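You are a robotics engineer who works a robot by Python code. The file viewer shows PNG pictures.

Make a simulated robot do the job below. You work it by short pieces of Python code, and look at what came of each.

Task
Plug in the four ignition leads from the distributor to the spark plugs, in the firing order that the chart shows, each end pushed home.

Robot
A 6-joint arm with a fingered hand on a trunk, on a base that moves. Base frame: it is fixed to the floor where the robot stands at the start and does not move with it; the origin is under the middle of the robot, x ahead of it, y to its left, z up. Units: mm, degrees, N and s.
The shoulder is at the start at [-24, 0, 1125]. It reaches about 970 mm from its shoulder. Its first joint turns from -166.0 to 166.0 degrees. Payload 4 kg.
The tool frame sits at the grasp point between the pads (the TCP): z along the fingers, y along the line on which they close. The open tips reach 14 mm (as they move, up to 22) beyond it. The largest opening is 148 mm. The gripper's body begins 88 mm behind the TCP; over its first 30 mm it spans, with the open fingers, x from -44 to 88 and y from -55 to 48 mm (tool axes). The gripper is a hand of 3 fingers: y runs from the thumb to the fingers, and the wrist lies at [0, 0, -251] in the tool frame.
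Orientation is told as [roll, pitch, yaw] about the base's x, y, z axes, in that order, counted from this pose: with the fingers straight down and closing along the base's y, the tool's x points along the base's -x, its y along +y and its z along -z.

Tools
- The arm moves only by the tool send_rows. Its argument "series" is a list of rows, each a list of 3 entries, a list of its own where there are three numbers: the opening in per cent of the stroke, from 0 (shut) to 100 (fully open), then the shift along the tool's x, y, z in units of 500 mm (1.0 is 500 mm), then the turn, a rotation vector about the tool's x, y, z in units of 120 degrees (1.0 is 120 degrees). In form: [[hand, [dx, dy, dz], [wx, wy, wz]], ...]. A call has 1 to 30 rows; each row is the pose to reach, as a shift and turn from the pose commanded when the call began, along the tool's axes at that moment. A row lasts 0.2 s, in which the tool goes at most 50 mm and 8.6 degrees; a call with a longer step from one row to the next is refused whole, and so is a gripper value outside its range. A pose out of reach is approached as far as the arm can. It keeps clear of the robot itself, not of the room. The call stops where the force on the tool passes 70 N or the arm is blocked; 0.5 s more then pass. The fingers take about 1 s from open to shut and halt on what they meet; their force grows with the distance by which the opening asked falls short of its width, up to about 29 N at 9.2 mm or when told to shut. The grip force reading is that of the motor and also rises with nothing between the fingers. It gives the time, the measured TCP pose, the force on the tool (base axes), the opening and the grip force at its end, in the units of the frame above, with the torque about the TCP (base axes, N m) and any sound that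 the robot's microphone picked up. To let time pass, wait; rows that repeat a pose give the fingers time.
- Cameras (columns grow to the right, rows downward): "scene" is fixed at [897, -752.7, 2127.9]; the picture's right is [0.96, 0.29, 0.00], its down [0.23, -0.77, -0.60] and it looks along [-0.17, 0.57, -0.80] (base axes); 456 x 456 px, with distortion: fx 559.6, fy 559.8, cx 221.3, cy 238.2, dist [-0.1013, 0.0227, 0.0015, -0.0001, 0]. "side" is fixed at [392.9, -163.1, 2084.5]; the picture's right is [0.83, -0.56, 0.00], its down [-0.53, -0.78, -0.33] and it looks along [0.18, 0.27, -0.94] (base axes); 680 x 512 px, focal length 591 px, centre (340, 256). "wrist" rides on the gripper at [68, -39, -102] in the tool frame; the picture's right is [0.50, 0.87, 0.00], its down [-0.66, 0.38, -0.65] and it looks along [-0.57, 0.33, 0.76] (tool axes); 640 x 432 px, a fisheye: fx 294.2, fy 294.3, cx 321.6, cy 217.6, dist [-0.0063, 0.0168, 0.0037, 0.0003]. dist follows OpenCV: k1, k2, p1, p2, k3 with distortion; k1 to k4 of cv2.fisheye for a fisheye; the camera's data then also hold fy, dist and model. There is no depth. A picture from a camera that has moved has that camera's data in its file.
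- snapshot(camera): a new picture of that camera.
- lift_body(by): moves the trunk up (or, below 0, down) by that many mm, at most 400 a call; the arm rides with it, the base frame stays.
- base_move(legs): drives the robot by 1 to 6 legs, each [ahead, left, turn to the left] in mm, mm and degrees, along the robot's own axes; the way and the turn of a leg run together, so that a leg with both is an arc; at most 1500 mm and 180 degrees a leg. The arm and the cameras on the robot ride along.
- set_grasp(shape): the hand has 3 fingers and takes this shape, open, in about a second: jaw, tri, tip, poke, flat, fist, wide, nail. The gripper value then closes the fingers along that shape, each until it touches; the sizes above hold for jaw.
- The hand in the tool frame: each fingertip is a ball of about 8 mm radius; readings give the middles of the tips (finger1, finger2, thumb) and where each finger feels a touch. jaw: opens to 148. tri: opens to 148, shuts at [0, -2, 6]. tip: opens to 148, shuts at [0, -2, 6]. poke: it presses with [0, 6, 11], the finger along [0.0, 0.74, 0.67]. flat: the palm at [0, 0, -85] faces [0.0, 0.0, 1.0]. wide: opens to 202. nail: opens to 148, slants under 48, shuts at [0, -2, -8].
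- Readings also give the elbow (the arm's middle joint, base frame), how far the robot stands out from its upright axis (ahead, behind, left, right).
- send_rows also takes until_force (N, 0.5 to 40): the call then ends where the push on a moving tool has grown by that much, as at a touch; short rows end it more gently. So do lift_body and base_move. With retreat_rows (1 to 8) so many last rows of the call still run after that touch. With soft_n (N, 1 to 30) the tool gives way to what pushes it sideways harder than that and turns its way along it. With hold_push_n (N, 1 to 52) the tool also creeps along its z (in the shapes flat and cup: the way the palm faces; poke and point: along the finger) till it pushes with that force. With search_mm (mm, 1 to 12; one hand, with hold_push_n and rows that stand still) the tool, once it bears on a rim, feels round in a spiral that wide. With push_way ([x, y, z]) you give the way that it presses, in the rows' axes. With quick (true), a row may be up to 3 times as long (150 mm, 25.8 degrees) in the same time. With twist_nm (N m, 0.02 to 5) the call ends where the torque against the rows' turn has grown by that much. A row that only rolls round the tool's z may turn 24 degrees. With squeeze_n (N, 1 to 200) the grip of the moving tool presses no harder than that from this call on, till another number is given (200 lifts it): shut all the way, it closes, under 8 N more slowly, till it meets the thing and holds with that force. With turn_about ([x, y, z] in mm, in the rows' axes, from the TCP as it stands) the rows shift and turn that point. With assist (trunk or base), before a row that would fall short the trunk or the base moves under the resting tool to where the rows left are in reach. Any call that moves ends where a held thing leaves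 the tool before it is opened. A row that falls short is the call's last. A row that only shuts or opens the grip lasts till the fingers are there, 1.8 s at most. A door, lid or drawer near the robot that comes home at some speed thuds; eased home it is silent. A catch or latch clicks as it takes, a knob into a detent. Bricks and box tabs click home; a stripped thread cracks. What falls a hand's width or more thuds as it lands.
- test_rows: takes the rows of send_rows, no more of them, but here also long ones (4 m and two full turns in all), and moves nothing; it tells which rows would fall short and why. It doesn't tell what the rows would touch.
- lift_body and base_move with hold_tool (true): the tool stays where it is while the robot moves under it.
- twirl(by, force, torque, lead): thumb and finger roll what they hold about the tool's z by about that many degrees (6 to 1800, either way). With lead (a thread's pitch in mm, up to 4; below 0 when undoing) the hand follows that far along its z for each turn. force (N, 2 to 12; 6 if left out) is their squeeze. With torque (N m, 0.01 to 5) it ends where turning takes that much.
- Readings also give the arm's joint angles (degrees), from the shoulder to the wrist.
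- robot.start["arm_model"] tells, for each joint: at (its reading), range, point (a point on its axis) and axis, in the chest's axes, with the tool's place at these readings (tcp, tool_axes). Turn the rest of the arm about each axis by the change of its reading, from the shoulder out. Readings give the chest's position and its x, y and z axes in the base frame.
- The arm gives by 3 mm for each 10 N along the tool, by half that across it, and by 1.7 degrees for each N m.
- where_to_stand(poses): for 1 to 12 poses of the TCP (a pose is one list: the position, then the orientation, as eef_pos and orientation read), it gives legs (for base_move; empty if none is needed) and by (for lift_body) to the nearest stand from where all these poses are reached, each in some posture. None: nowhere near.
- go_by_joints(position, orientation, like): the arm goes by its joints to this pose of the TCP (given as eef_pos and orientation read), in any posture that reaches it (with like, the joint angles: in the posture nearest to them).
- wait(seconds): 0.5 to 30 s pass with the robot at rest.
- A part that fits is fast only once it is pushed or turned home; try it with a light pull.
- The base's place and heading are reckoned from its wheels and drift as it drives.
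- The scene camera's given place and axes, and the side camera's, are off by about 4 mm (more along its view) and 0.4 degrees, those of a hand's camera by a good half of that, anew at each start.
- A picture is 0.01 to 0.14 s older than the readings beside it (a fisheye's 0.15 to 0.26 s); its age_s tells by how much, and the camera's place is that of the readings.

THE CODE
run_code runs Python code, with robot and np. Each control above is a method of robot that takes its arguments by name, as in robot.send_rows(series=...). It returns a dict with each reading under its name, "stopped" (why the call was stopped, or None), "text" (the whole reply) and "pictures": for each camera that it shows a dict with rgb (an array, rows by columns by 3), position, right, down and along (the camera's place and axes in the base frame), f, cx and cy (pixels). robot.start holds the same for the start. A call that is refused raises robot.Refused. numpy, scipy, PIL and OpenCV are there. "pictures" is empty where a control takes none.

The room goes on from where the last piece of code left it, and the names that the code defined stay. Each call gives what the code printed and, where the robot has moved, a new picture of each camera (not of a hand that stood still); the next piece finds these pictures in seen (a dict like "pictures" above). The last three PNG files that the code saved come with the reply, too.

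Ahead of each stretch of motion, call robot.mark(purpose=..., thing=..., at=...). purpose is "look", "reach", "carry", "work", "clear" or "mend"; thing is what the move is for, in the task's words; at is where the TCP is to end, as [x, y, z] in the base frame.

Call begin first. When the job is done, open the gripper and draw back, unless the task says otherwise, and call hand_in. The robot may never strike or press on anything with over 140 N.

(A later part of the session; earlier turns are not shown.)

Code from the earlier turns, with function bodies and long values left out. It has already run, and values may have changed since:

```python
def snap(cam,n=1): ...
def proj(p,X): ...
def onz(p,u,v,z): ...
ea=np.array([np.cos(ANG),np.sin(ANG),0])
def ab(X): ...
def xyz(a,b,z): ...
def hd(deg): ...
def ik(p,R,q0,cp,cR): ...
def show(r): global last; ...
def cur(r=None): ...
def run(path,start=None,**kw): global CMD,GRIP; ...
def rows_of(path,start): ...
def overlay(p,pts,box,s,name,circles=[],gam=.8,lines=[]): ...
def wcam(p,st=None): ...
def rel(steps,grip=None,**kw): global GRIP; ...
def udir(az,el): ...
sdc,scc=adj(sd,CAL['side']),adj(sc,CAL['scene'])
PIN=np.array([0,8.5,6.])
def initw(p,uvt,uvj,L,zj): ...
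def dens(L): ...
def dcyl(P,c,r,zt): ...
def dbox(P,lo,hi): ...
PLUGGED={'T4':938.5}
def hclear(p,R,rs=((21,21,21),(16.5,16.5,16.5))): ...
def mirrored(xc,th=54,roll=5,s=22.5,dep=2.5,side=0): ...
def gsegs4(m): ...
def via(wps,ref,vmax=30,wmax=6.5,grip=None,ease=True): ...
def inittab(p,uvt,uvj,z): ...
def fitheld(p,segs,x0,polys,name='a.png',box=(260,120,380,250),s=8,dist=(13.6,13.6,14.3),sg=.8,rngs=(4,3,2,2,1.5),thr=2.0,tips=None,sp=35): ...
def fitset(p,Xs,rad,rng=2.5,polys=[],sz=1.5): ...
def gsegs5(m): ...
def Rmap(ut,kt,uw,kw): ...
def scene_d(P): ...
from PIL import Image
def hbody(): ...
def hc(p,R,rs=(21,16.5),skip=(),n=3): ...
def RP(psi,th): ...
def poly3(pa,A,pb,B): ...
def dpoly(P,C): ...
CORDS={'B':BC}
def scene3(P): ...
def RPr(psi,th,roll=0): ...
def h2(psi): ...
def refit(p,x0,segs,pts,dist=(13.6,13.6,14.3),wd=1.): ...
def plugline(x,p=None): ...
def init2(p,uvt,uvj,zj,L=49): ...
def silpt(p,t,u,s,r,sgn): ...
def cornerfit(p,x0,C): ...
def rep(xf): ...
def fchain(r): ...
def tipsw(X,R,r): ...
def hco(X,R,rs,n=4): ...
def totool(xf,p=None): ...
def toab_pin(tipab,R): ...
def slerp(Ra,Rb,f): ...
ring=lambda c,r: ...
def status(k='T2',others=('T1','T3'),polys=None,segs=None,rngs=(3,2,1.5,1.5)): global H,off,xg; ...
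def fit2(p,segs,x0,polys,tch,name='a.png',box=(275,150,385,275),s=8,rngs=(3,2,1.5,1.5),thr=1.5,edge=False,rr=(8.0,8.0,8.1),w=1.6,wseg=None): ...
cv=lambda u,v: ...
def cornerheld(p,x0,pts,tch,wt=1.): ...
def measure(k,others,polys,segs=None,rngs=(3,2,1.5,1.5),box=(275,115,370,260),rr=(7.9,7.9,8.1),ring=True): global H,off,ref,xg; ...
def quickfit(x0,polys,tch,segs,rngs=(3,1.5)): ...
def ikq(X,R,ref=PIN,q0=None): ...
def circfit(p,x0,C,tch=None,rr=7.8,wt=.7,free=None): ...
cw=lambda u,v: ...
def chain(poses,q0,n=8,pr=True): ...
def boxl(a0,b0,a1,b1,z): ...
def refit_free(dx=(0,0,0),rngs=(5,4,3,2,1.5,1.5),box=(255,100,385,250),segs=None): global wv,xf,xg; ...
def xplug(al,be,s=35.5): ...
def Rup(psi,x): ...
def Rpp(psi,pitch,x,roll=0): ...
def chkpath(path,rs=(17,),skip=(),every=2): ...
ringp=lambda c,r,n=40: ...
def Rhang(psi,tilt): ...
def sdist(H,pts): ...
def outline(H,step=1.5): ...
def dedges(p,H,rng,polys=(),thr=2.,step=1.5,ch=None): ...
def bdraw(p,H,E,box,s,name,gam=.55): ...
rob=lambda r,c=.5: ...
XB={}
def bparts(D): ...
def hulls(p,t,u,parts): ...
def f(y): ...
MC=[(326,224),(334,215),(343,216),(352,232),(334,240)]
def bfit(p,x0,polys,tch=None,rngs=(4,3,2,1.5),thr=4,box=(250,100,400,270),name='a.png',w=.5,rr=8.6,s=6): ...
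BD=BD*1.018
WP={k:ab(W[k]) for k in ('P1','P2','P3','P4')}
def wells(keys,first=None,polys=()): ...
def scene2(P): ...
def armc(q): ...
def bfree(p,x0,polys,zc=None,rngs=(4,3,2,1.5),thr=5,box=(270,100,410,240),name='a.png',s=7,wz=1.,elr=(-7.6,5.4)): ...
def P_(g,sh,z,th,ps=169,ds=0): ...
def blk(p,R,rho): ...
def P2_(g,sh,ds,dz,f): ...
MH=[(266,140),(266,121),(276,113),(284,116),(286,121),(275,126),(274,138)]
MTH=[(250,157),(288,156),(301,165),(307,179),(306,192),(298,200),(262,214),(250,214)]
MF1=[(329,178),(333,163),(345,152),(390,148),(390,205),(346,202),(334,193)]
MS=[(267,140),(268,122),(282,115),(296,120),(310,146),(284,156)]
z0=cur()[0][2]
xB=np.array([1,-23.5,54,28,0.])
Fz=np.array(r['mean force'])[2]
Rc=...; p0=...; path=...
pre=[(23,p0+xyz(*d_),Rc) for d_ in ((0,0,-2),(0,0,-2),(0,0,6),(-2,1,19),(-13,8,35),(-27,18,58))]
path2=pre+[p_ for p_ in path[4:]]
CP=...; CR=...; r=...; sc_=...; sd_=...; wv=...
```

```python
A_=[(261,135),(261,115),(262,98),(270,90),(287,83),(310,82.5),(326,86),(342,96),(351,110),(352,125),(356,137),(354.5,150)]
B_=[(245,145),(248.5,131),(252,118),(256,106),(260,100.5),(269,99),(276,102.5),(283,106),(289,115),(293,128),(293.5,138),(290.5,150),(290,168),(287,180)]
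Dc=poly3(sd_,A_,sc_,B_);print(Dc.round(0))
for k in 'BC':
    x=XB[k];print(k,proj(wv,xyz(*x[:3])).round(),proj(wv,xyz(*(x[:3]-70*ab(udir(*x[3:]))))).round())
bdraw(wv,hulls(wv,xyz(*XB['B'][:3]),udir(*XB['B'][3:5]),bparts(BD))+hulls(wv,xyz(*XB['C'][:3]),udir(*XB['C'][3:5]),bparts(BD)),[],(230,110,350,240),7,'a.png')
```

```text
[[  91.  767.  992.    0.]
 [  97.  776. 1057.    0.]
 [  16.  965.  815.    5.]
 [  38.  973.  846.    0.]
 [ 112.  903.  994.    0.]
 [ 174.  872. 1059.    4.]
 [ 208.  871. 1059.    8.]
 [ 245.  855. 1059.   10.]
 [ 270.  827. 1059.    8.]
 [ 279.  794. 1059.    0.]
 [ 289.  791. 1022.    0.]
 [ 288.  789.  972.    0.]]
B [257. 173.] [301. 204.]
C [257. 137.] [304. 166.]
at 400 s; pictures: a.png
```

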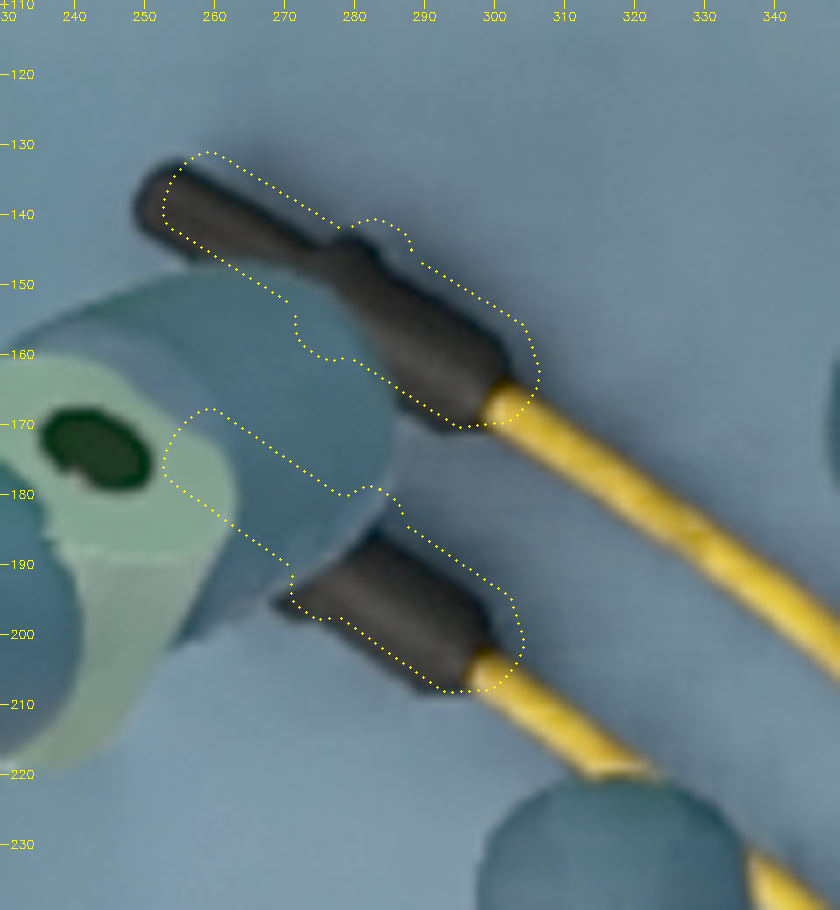

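```python
def poly3(pa,A,pb,B,z0=930,z1=1250):
    B=np.array(B,float);t=np.linspace(0,len(B)-1,400);Bf=np.c_[np.interp(t,range(len(B)),B[:,0]),np.interp(t,range(len(B)),B[:,1])]
    out=[]
    for u,v in A:
        zs=np.arange(z0,z1,1.);X=np.array([onz(pa,u,v,z) for z in zs]);U=proj(pb,X)
        d=np.linalg.norm(U[:,None]-Bf[None],axis=2).min(1);i=d.argmin();out.append(np.r_[ab(X[i]),d[i]])
    return np.array(out)
Dc=poly3(sd_,A_[2:9],sc_,B_,1060);print(Dc.round(0))
CORDS['D']=np.vstack([[[89,762,938],[91,767,992],[97,776,1057]],Dc[:,:3],[[279,794,1059],[289,791,1022],[288,789,972],[290,784,938]]])
cB,cC=CORDS.pop('B'),CORDS.pop('C')
for k in ('P4','P2'):
    q=np.array([0,40,0,75,-25,65,110.])
    for ps in list(range(130,400,20)):
        R=Rpp(ps,90,xB);pt_=xyz(*(WP[k]+[0,0,-34]))-R@xB[:3];q,e=ik(pt_,R,q,CP,CR)
        print(k,ps,q.round(),round(e,1),*[[(k_,d) for k_,d,_ in hc(pt_+[0,0,z],R,rs=(17,),skip=('ridge','cover'),n=2)] for z in (0,45,120)])
CORDS['B'],CORDS['C']=cB,cC
```

```text
[[ 101.  787. 1101.    0.]
 [ 118.  793. 1124.    0.]
 [ 149.  806. 1139.    0.]
 [ 196.  801. 1163.    0.]
 [ 224.  808. 1152.    0.]
 [ 256.  804. 1136.    0.]
 [ 275.  797. 1106.    0.]]
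P4 130 [ -3.  53.   0.  58. -16.  86. 149.] 0.0 [('cordD', -1.1), ('bootP3', 40.3)] [('cordD', -12.7), ('cordA', 40.1)] [('cordD', -14.4), ('cordA', 30.8)]
P4 150 [ -6.  47.   0.  69. -24.  75. 137.] 0.0 [('cordD', -17.2), ('bootP3', 18.6)] [('cordD', -29.1), ('cordA', 30.8)] [('cordD', -12.0), ('cordA', 27.0)]
P4 170 [ -8.  42.   0.  80. -31.  64. 126.] 0.0 [('cordD', -35.4), ('bootP3', -2.8)] [('cordD', -28.8), ('cordA', 18.3)] [('cordD', -7.2), ('cordA', 25.0)]
P4 190 [ -8.  36.   0.  91. -39.  51. 116.] 0.0 [('cordD', -15.5), ('bootP3', -1.8)] [('cordD', -10.7), ('cordA', 1.0)] [('cordD', -1.8), ('cordA', 25.3)]
P4 210 [ -7.  32.   0. 101. -47.  38. 105.] 0.0 [('cordA', -17.3), ('cordD', -4.2)] [('cordA', -9.1), ('cordD', -1.1)] [('cordD', 5.9), ('cordA', 13.5)]
P4 230 [ -4.  28.   0. 109. -55.  25.  94.] 0.0 [('cordA', -34.2), ('cordD', 14.0)] [('cordA', -14.4), ('cordD', 17.5)] [('cordA', -1.9), ('cordD', 12.5)]
P4 250 [ -0.  26.   0. 114. -56.  12.  74.] 0.0 [('cordA', -33.2), ('cordD', 25.4)] [('cordA', -18.0), ('cordD', 21.9)] [('cordA', -10.3), ('cordD', 16.9)]
P4 270 [   5.   25.    0.  115. -150.   -5.  147.] 0.0 [('cordA', -30.9), ('cordD', 23.3)] [('cordA', -17.2), ('cordD', 21.1)] [('cordA', -11.1), ('cordD', 21.8)]
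P4 290 [  11.   26.    0.  112. -121.  -17.   96.] 0.0 [('cordA', -33.8), ('cordD', 29.7)] [('cordA', -15.0), ('cordD', 29.5)] [('cordA', -9.9), ('cordD', 33.8)]
P4 310 [  14.   29.    0.  106. -126.  -30.   81.] 0.0 [('cordA', -29.6), ('bootP3', 38.1)] [('cordA', -9.3), ('cordD', 43.0)] [('cordA', -0.1), ('cordD', 31.1)]
P4 330 [  16.   34.    0.   98. -135.  -43.   71.] 0.0 [('cordA', -13.9), ('cordD', 36.5)] [('cordA', -9.5), ('cordD', 34.2)] [('cordA', 14.8), ('cordD', 20.0)]
P4 350 [  17.   39.    0.   87. -143.  -56.   61.] 0.0 [('cordA', -2.5), ('cordD', 6.8)] [('cordA', -4.7), ('cordD', 12.8)] [('cordD', 2.8), ('cordA', 26.7)]
P4 370 [  16.   44.    0.   76. -150.  -68.   50.] 0.0 [('cordD', -25.3), ('cordA', -12.1)] [('cordD', -15.1), ('cordA', -6.7)] [('cordD', -8.6), ('cordA', 26.7)]
P4 390 [  13.   50.    0.   64. -158.  -79.   39.] 0.0 [('cordD', -27.2), ('cordA', -6.9)] [('cordD', -30.1), ('cordA', 13.2)] [('cordD', -28.4), ('cordA', 28.7)]
P2 130 [-17.  60.   0.  44. -12.  95. 160.] 0.0 [('cordA', 8.1), ('bootP3', 38.1)] [('cordA', -4.8), ('cordD', 42.1)] [('cordA', 3.2), ('cordD', 45.7)]
P2 150 [-20.  55.   0.  55. -20.  86. 146.] 0.0 [('cordA', -9.3), ('bootP1', 18.4)] [('cordA', -10.4), ('bootP1', 38.9)] [('cordA', 0.1), ('cordD', 58.2)]
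P2 170 [-22.  49.   0.  67. -27.  75. 134.] 0.0 [('cordA', -11.1), ('bootP1', -3.1)] [('cordA', -9.6), ('bootP1', 32.8)] [('cordA', -0.1), ('cordD', 66.3)]
P2 190 [-24.  43.   0.  79. -34.  63. 124.] 0.0 [('cordA', -26.5), ('bootP1', -2.1)] [('cordA', -10.2), ('bootP1', 33.1)] [('cordA', 2.5), ('cordD', 70.9)]
P2 210 [-24.  37.   0.  91. -42.  51. 113.] 0.0 [('cordA', -27.0), ('bootP1', 19.7)] [('cordA', -9.0), ('bootP1', 39.9)] [('cordA', -5.5), ('cordD', 65.0)]
P2 230 [-23.  33.   0. 100. -50.  37. 103.] 0.0 [('cordA', -17.7), ('bootP3', 37.0)] [('cordA', -9.7), ('cordD', 47.4)] [('cordA', -10.5), ('cordD', 56.6)]
P2 250 [-20.  29.   0. 108. -57.  24.  90.] 0.0 [('cordA', -12.3), ('cordD', 30.8)] [('cordA', -10.2), ('cordD', 35.6)] [('cordA', -6.0), ('cordD', 48.3)]
P2 270 [-15.  27.   0. 112. -53.  11.  66.] 0.0 [('cordA', -12.0), ('cordD', 23.9)] [('cordA', -10.2), ('cordD', 27.6)] [('cordA', -4.9), ('cordD', 38.3)]
P2 290 [ -10.   27.    0.  112. -153.   -7.  144.] 0.0 [('cordA', -16.2), ('cordD', 27.1)] [('cordA', -14.2), ('cordD', 29.8)] [('cordA', -4.7), ('cordD', 36.5)]
P2 310 [  -5.   28.    0.  109. -128.  -19.   99.] 0.0 [('cordA', -33.2), ('cordD', 17.4)] [('cordA', -18.4), ('cordD', 24.7)] [('cordA', -10.8), ('cordD', 41.9)]
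P2 330 [  -1.   31.    0.  102. -133.  -32.   83.] 0.0 [('cordA', -22.2), ('cordD', 0.6)] [('cordA', -12.1), ('cordD', 8.1)] [('cordA', 4.8), ('cordD', 28.1)]
P2 350 [   0.   36.    0.   93. -140.  -46.   72.] 0.0 [('cordD', -11.1), ('bootP3', -2.9)] [('cordA', -10.5), ('cordD', -7.9)] [('cordA', 1.7), ('cordD', 14.4)]
P2 370 [   0.   41.    0.   82. -147.  -59.   61.] 0.0 [('cordD', -33.1), ('bootP3', -1.8)] [('cordD', -17.3), ('cordA', -8.0)] [('cordA', 1.3), ('cordD', 6.2)]
P2 390 [  -1.   47.    0.   70. -154.  -72.   50.] 0.0 [('cordD', -17.0), ('bootP3', 20.0)] [('cordD', -10.5), ('cordA', 16.7)] [('cordA', 3.8), ('cordD', 8.1)]
at 400 s; pictures: none, as the robot has not moved
```

```python
x=XB['B'].copy();x[:3]+=[4.5,1,0];uB=np.r_[h2(x[3]),0];Xs=x[:3]-60*uB
p0,Rc=cur();R1=RP(x[3],38);PINo=np.array([0,12.3,5.5])
path=via([((735,582,925),slerp(Rc,R1,.75),22),((Xs[0]-3,Xs[1]+2,862),R1,22)],PINo,vmax=30,wmax=6)
chkpath(path,rs=(24,),every=2)
robot.mark(purpose='reach',thing='black end of lead 4',at=list(map(float,path[-1][1])))
r=run(path)
wv=wcam(snap('wrist',3))
xc=XB['C'].copy();xc[:3]+=[4.5,1,0]
bdraw(wv,hulls(wv,xyz(*x[:3]),udir(*x[3:5]),bparts(BD))+hulls(wv,xyz(*xc[:3]),udir(*xc[3:5]),bparts(BD)),[],(260,40,440,250),5,'a.png')
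```

```text
0 [651. 535. 989.] [ 45.  40.   0.  79. -33.  59. -75.] 0.0 [('cordC', 144.0), ('table', 150.1)]
2 [693. 560. 974.] [ 44.  48.   0.  68. -38.  61. -74.] 0.0 [('table', 134.5), ('cordC', 136.5)]
4 [732. 578. 945.] [ 44.  57.   0.  59. -46.  62. -73.] 0.0 [('table', 104.9), ('cordC', 119.8)]
6 [758. 581. 901.] [ 44.  64.   0.  53. -53.  60. -70.] 0.0 [('table', 60.5), ('cordC', 89.9)]
8 [766. 582. 875.] [ 43.  68.   0.  50. -56.  60. -68.] 0.0 [('table', 34.3), ('cordB', 73.3)]
rows 9 max joint step 5.4
stop None | ab [763.2 580.  874.1] o [-52.1, -0.2, 11.2] F [-0.7  0.1 -0.1] T [0.02, 0.01, 0.02] w 33.6 gf 0.1 
 tips [[20.5, 12.1, 6.2], [-21.0, 11.9, 4.3], [-0.4, -24.5, 5.9]] q [43.5, 68.2, 0.0, 51.0, -56.3, 59.5, -67.6]
  ["joints allow a turn about the tool's z of: [240.0, -100.0]"]
at 402 s; pictures: scene, wrist, side, a.png
```

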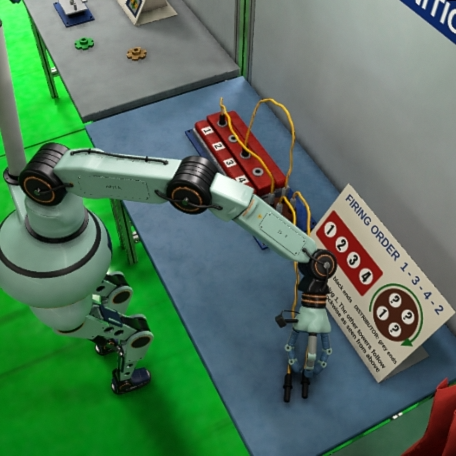

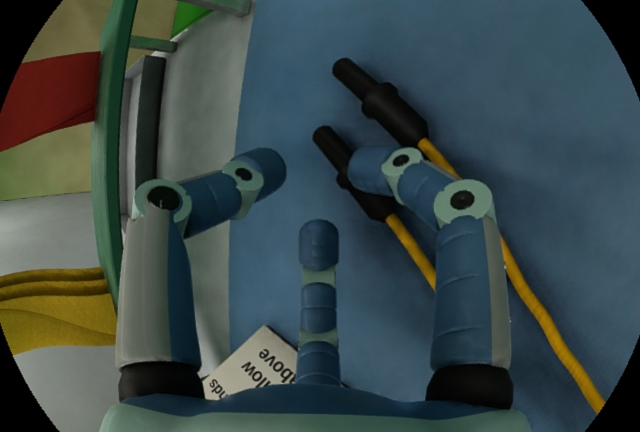

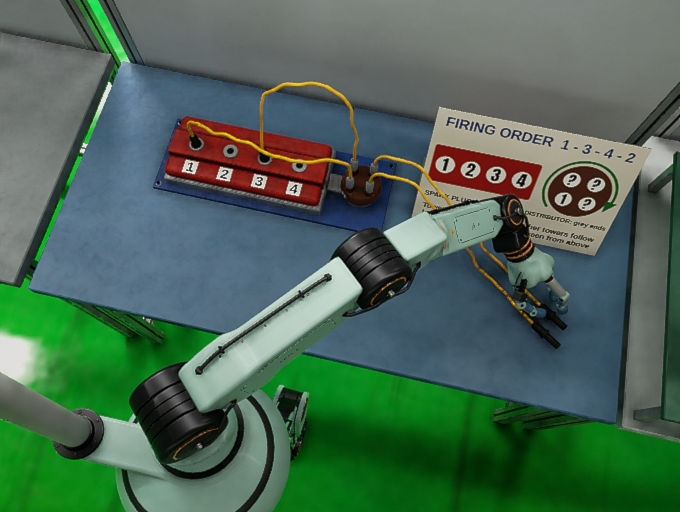

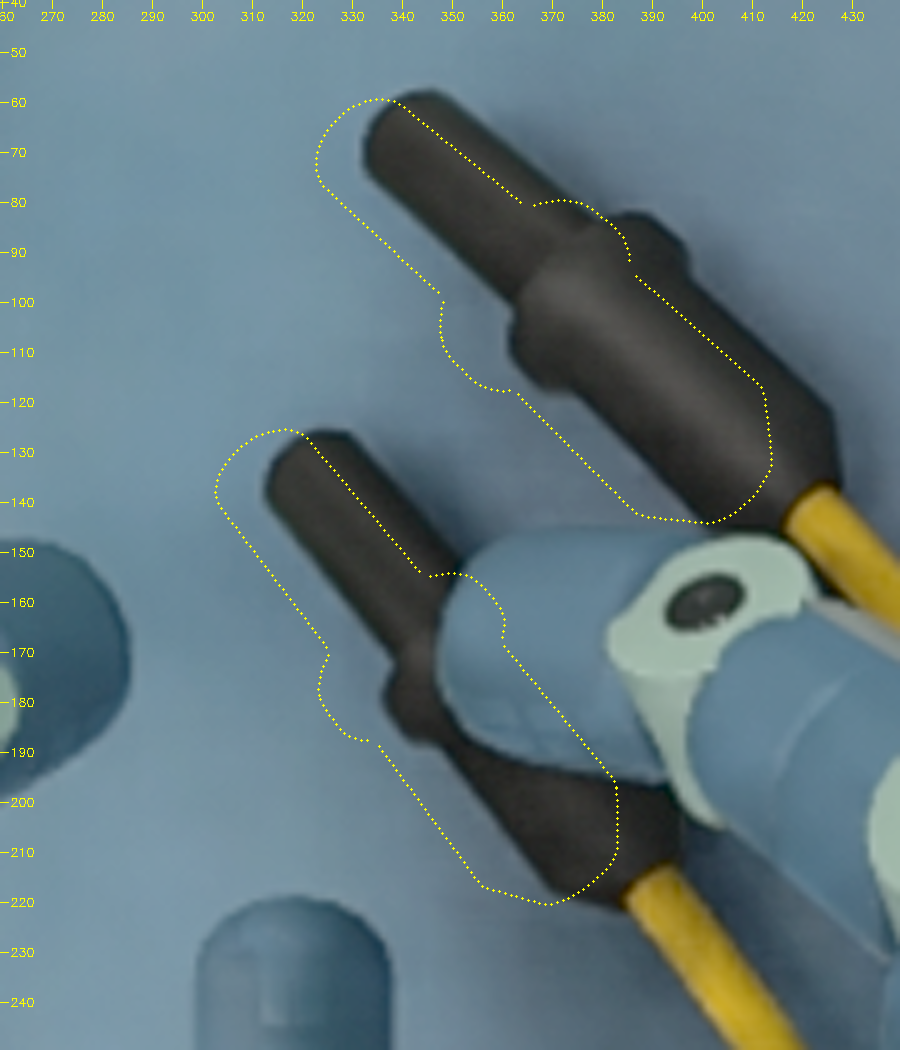

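```python
import inspect
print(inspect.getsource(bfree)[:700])
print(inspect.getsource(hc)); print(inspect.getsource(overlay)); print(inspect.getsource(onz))
Image.fromarray(wv['rgb']).resize((1280,864),Image.LANCZOS).save('w.png')
H=hulls(wv,xyz(*x[:3]),udir(*x[3:5]),bparts(BD))
bdraw(wv,H,[],(280,40,460,240),5,'a.png')
print(MTH,MF1,MC,MH,MS)
```

```text
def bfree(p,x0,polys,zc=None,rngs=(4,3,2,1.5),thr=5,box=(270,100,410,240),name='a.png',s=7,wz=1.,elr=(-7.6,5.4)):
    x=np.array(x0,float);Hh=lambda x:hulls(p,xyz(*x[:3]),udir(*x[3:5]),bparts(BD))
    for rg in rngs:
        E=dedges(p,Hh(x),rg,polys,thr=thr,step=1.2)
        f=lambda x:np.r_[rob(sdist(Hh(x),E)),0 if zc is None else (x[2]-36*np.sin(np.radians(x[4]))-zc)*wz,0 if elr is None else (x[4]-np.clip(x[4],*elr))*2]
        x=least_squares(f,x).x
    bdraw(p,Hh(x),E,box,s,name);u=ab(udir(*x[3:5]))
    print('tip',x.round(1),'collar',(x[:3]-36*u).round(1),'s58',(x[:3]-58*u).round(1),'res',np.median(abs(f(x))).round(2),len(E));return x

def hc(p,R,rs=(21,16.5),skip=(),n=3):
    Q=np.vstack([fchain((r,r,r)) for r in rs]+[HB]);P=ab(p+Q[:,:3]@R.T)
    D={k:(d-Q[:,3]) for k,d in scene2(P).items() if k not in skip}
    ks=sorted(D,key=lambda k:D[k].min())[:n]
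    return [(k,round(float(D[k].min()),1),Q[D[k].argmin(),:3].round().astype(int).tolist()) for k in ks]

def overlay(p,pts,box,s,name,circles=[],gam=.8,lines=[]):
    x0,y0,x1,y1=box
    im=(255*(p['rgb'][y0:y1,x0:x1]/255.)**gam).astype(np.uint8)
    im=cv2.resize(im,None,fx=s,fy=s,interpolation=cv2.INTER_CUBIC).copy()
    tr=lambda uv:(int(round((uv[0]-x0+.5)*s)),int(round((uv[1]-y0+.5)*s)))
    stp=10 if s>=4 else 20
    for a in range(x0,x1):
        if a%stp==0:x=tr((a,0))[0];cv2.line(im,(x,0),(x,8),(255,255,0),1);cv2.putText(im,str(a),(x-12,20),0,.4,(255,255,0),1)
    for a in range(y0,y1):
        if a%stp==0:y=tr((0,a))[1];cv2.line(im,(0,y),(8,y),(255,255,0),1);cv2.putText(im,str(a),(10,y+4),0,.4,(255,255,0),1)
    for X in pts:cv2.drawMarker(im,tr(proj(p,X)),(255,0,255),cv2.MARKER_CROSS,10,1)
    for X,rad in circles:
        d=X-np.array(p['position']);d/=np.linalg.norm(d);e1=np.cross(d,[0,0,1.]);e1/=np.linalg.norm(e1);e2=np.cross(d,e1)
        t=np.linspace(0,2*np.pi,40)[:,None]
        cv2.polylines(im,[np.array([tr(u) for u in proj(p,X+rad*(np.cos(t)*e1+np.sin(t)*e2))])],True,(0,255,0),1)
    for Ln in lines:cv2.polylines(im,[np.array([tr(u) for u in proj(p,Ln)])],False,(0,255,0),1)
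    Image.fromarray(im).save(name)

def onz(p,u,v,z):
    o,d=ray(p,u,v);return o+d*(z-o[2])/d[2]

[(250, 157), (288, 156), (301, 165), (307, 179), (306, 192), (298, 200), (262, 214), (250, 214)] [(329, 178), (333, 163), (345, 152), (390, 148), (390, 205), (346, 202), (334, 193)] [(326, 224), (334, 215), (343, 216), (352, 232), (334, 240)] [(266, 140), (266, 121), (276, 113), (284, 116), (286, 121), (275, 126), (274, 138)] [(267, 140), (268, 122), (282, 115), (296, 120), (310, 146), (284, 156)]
at 402 s; pictures: w.png, a.png
```

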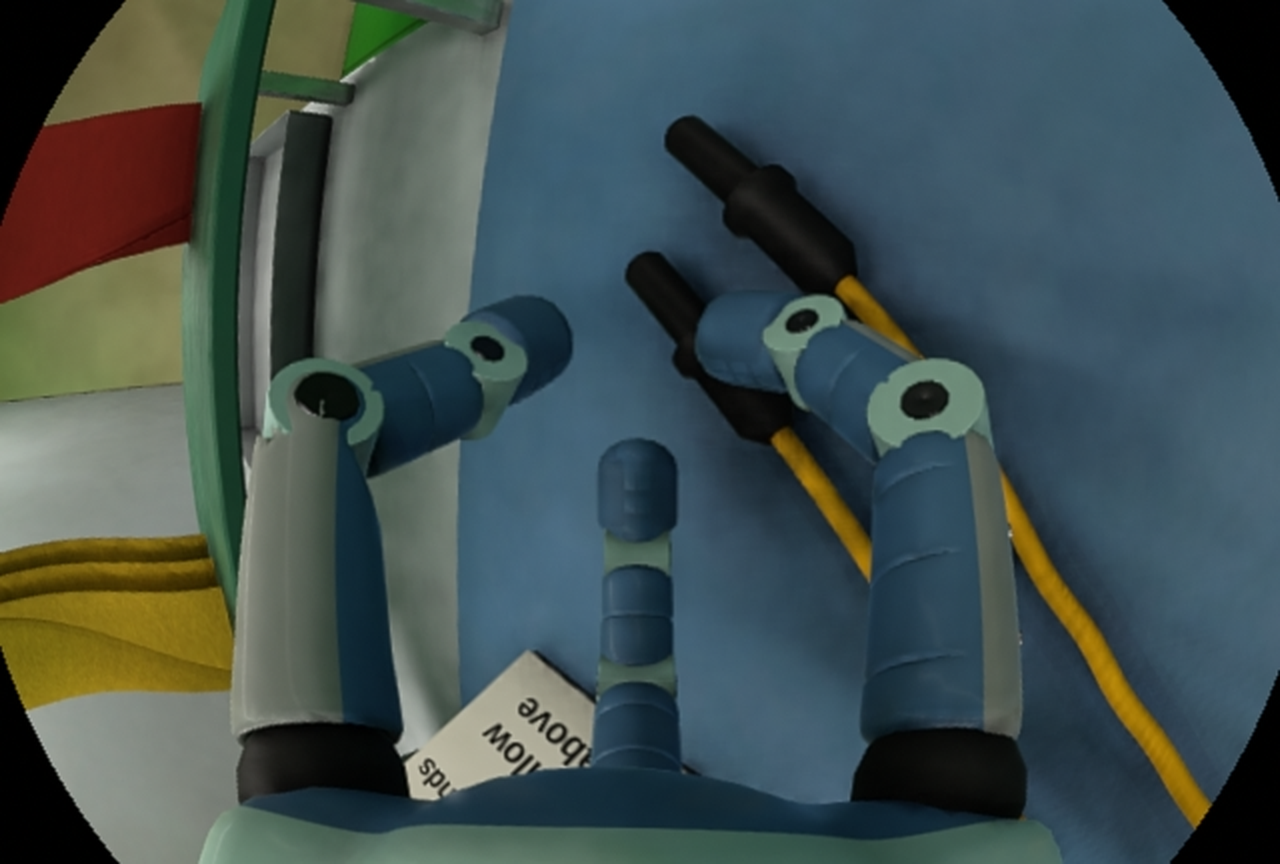

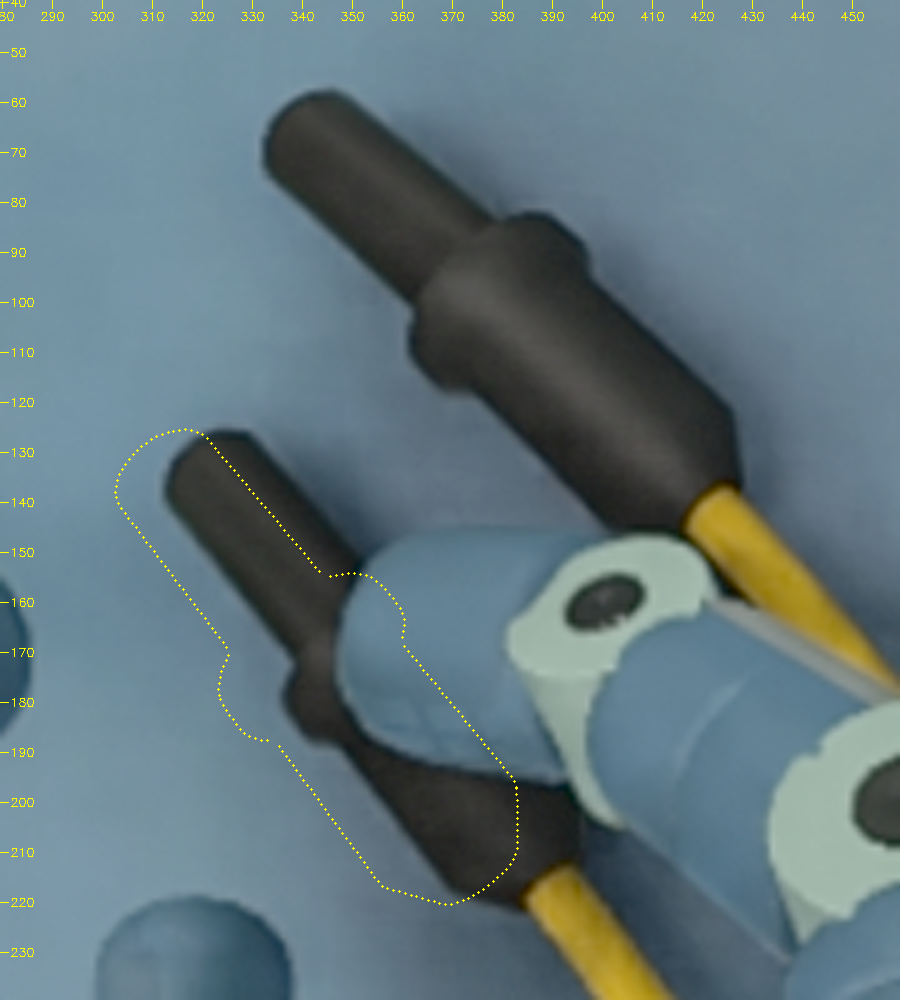

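```python
F1m=[(345,172),(349,156),(362,144),(425,143),(470,175),(470,240),(410,240),(397,199),(370,196),(350,189)]
Cm=[(382,217),(395,208),(420,240),(398,244)]
Cm2=[(414,143),(427,133),(460,165),(440,175)]
def shiftinit(x0,duv):
    X=xyz(*x0[:3]);uv=proj(wv,X)+duv;Y=onz(wv,uv[0],uv[1],x0[2]);return np.r_[ab(Y),x0[3:]]
for zc in (None,830.5,829):
    xb=bfree(wv,shiftinit(x,np.array([10,0])),[F1m,Cm],zc=zc,box=(280,100,420,240),name='a.png',s=6)
    xcc=bfree(wv,shiftinit(xc,np.array([12,0])),[F1m,Cm2],zc=zc,box=(310,40,450,180),name='b.png',s=6)
```

```text
tip [810.1 548.9 827.6 -32.7  -0.2] collar [779.8 568.3 827.7] s58 [761.3 580.2 827.8] res 0.09 151
tip [800.1 505.2 829.3 -33.8   2.8] collar [770.2 525.2 827.6] s58 [752.  537.4 826.5] res 0.09 205
tip [808.9 549.  828.7 -31.6  -1.7] collar [778.2 567.9 829.8] s58 [759.5 579.4 830.4] res 0.13 152
tip [799.6 505.3 829.8 -33.7   2.3] collar [769.7 525.3 828.4] s58 [751.4 537.5 827.5] res 0.11 204
tip [809.6 548.9 828.1 -32.2  -0.8] collar [779.2 568.1 828.6] s58 [760.6 579.9 828.9] res 0.11 151
tip [799.9 505.3 829.6 -33.8   2.6] collar [770.  525.2 827.9] s58 [751.7 537.5 827. ] res 0.09 202
at 402 s; pictures: a.png, b.png
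```

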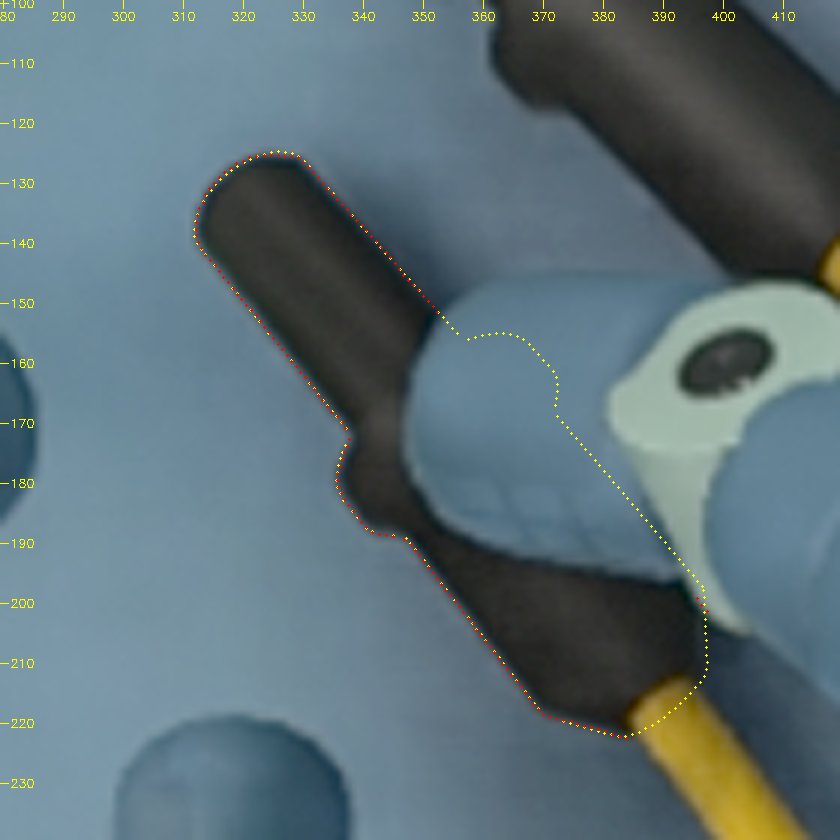

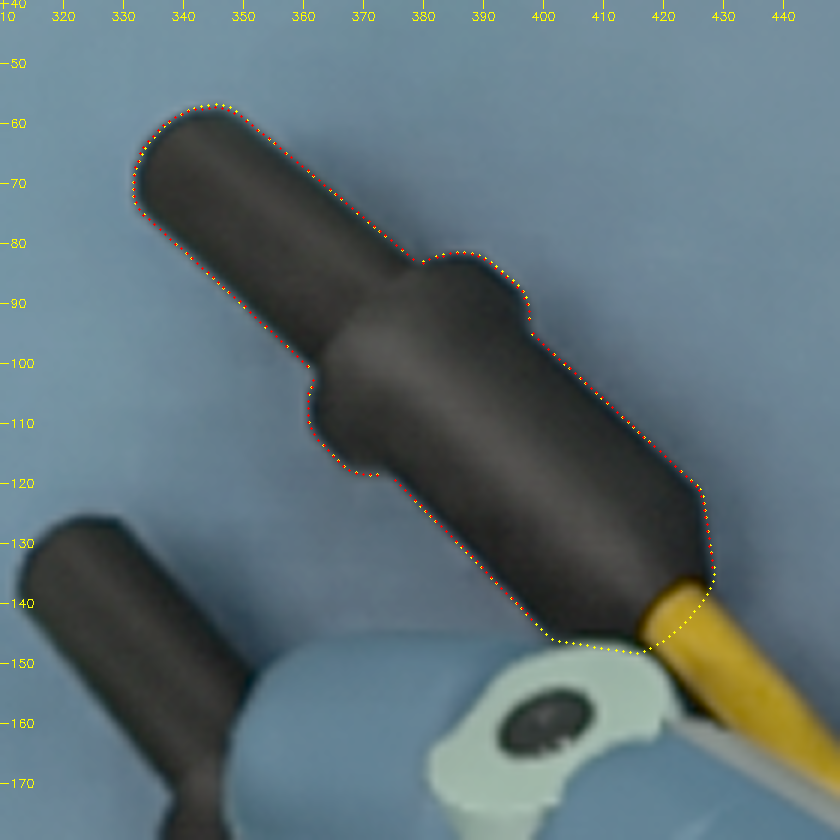

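```python
xb=bfree(wv,xb,[F1m,Cm],zc=828.3,box=(280,100,420,240),name='a.png',s=6)
sd=snap('side',4);sc=snap('scene',4)
Image.fromarray(sd['rgb']).resize((1360,1024),Image.LANCZOS).save('s1.png')
Image.fromarray(sc['rgb']).resize((1140,1140),Image.LANCZOS).save('s2.png')
for k,v in CORDS.items():
    v=np.array(v);print(k,v.shape);print(v[::max(1,len(v)//14)].round())
print(xB,PINo)
```

```text
tip [809.9 548.9 827.8 -32.5  -0.5] collar [779.5 568.2 828.1] s58 [760.9 580.  828.3] res 0.1 152
A (13, 3)
[[ -71.  761.  938.]
 [ -68.  758.  975.]
 [ -58.  751. 1008.]
 [ -38.  741. 1035.]
 [ -11.  728. 1050.]
 [  38.  715. 1059.]
 [ 100.  702. 1060.]
 [ 163.  695. 1059.]
 [ 205.  697. 1056.]
 [ 245.  708. 1040.]
 [ 275.  724. 1015.]
 [ 288.  736.  980.]
 [ 290.  740.  938.]]
D (14, 3)
[[  89.  762.  938.]
 [  91.  767.  992.]
 [  97.  776. 1057.]
 [ 101.  787. 1101.]
 [ 118.  793. 1124.]
 [ 149.  806. 1139.]
 [ 196.  801. 1163.]
 [ 224.  808. 1152.]
 [ 256.  804. 1136.]
 [ 275.  797. 1106.]
 [ 279.  794. 1059.]
 [ 289.  791. 1022.]
 [ 288.  789.  972.]
 [ 290.  784.  938.]]
B (10, 3)
[[ 334.  784.  938.]
 [ 346.  787.  965.]
 [ 365.  778.  990.]
 [ 383.  769. 1002.]
 [ 424.  757.  999.]
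 [ 468.  735.  966.]
 [ 506.  720.  925.]
 [ 550.  702.  893.]
 [ 595.  677.  860.]
 [ 640.  650.  830.]]
C (9, 3)
[[ 334.  740.  938.]
 [ 340.  740.  965.]
 [ 360.  735.  992.]
 [ 385.  728. 1002.]
 [ 424.  712.  995.]
 [ 468.  690.  960.]
 [ 520.  655.  905.]
 [ 580.  615.  850.]
 [ 630.  585.  825.]]
[  1.  -23.5  54.   28.    0. ] [ 0.  12.3  5.5]
at 402 s; pictures: a.png, s1.png, s2.png
```

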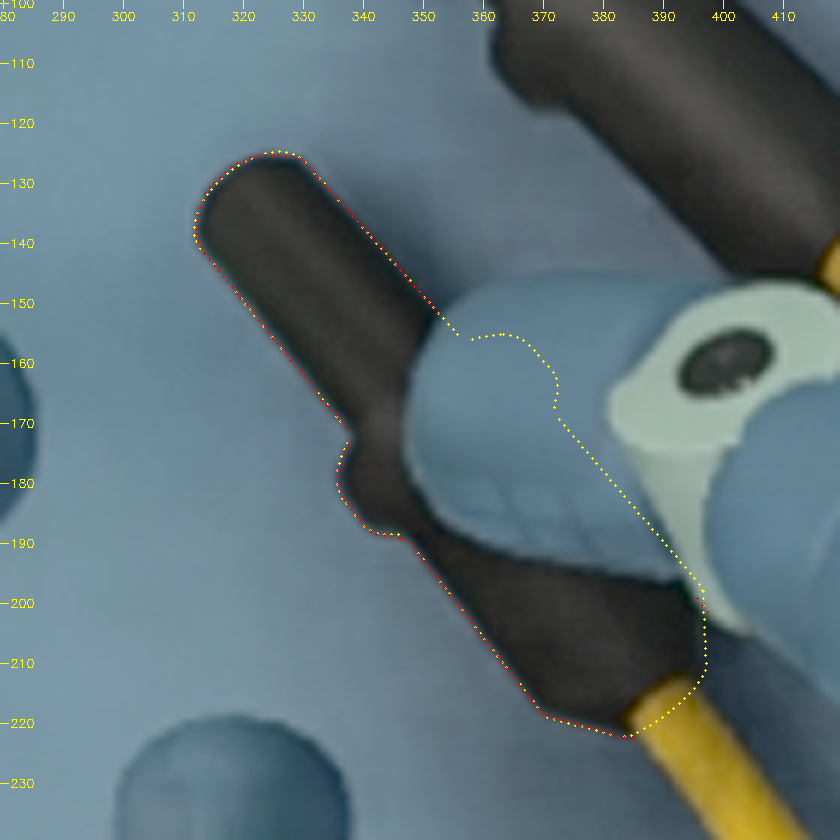

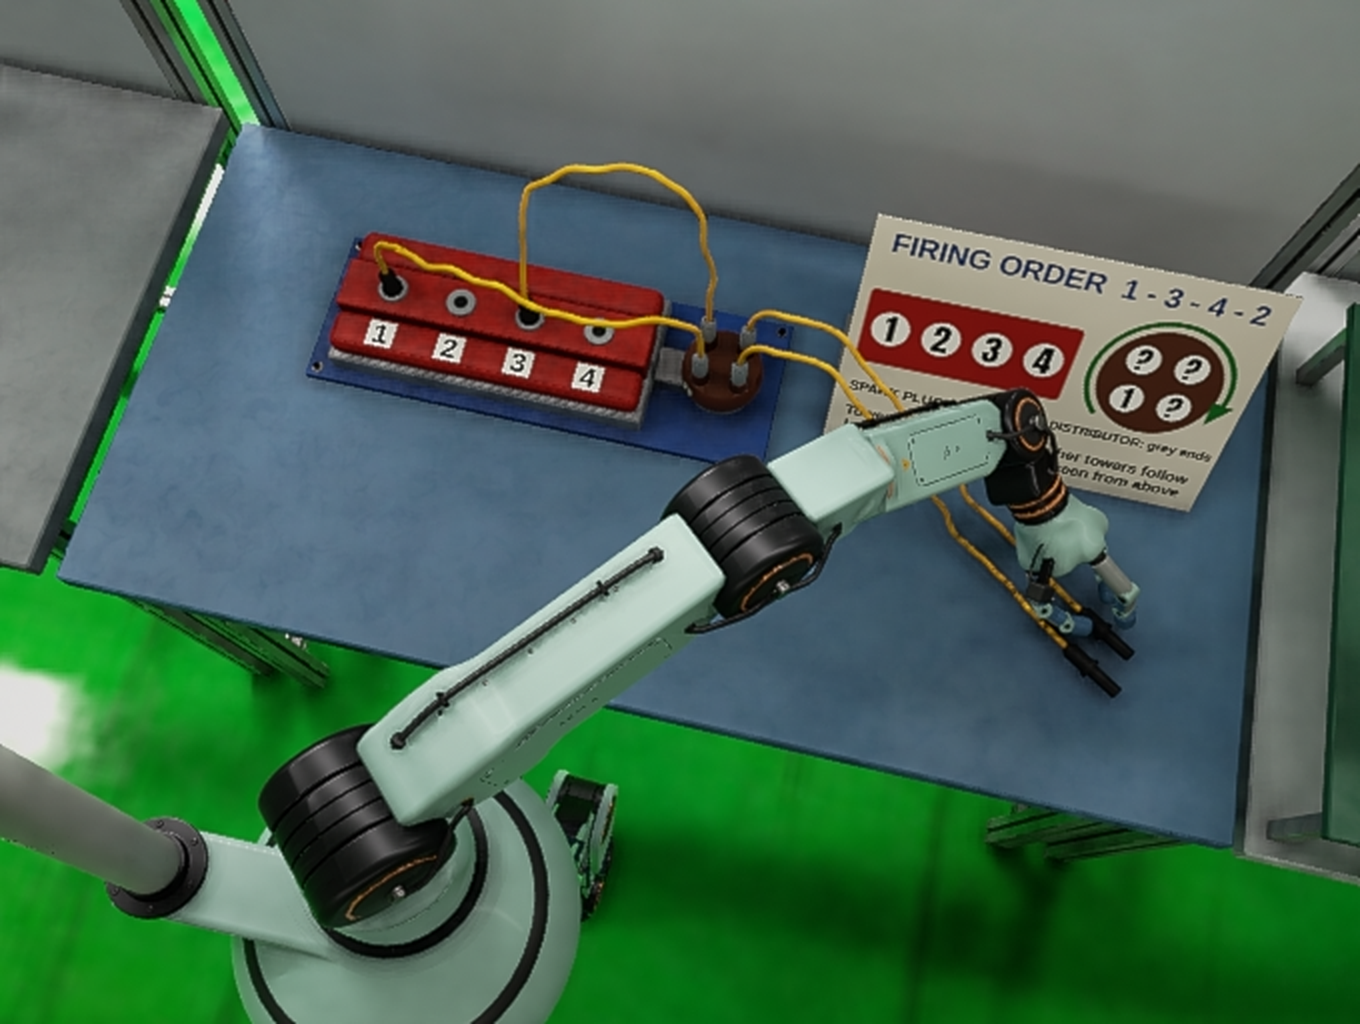

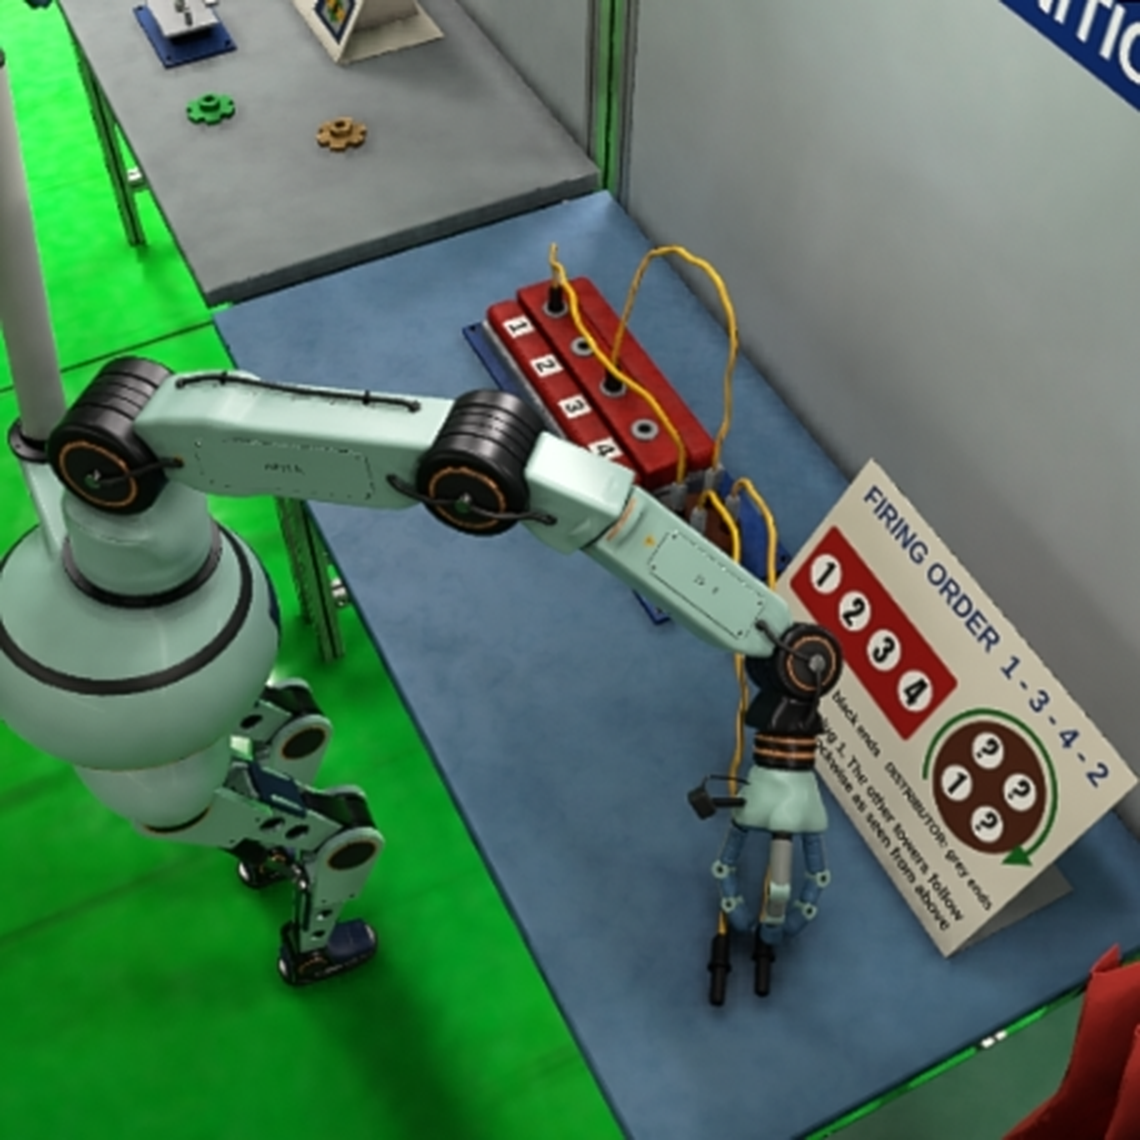

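```python
uB=ab(hd(xb[3]));Pt=np.r_[(xb[:3]-60.5*uB)[:2],836.]
R=RP(xb[3]%360,37)
print(Pt,ab(cur()[0]+cur()[1]@PINo))
path=via([(Pt+[0,0,12],R,22),(Pt,R,22)],PINo,vmax=14)
chkpath(path,rs=(17,))
robot.mark(purpose='reach',thing='black end of lead 4',at=list(map(float,xyz(*(Pt-[0,0,9]))-R@PINo)))
r=run(path)
r=rel([(0,0,-d) for d in (3,6,8,10,12,14)],until_force=2.5)
wv=wcam(snap('wrist',3))
p0,R0=cur();print('pin',ab(p0+R0@PINo));print([ab(p0+R0@np.array(t)).round(1) for t in last['fingertips']])
Image.fromarray(wv['rgb']).resize((1280,864),Image.LANCZOS).save('w.png')
```

```text
[758.8 581.4 836. ] [760.5 581.7 861. ]
0 [762. 580. 870.] [ 43.  69.   0.  51. -57.  60. -67.] 0.0 [('table', 32.0), ('cordB', 67.2)]
2 [761. 580. 853.] [ 43.  71.   0.  49. -57.  60. -66.] 0.0 [('table', 14.6), ('cordB', 51.2)]
3 [761. 580. 849.] [ 43.  72.   0.  48. -57.  60. -66.] 0.0 [('table', 11.0), ('cordB', 48.4)]
rows 4 max joint step 1.6
stop None | ab [761.  580.6 849.5] o [-52.7, 0.2, 10.7] F [-0.7  0.1 -0.2] T [0.02, 0.02, 0.02] w 33.6 gf 0.1 
 tips [[20.5, 12.1, 6.2], [-21.0, 11.9, 4.3], [-0.4, -24.5, 5.9]] q [42.9, 71.8, 0.0, 48.0, -56.8, 60.4, -66.7]
  ["joints allow a turn about the tool's z of: [230.0, -100.0]"]
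stop stopped in row 5: the force on the tool changed by as much as was asked; the commanded pose now lies on the row's line, as far along as the tool got | ab [761.3 581.3 844.6] o [-52.6, 0.4, 10.9] F [-1.1 -0.5  3. ] T [0.04, 0.14, 0.01] w 34.1 gf 0.1 
 tips [[20.5, 12.1, 6.2], [-21.0, 11.9, 4.3], [-0.4, -24.5, 5.9]] q [43.0, 72.6, 0.0, 47.2, -56.6, 60.5, -66.9]
  ["joints allow a turn about the tool's z of: [230.0, -100.0]", "stopped in row 5: the force on the tool changed by as much as was asked; the commanded pose now lies on the row's line, as far along as the tool got"]
pin [758.6 582.9 831.5]
[array([748.3, 565.1, 831.4]), array([769.2, 601. , 832.4]), array([778.1, 571.3, 860.5])]
at 405 s; pictures: scene, wrist, side, w.png
```

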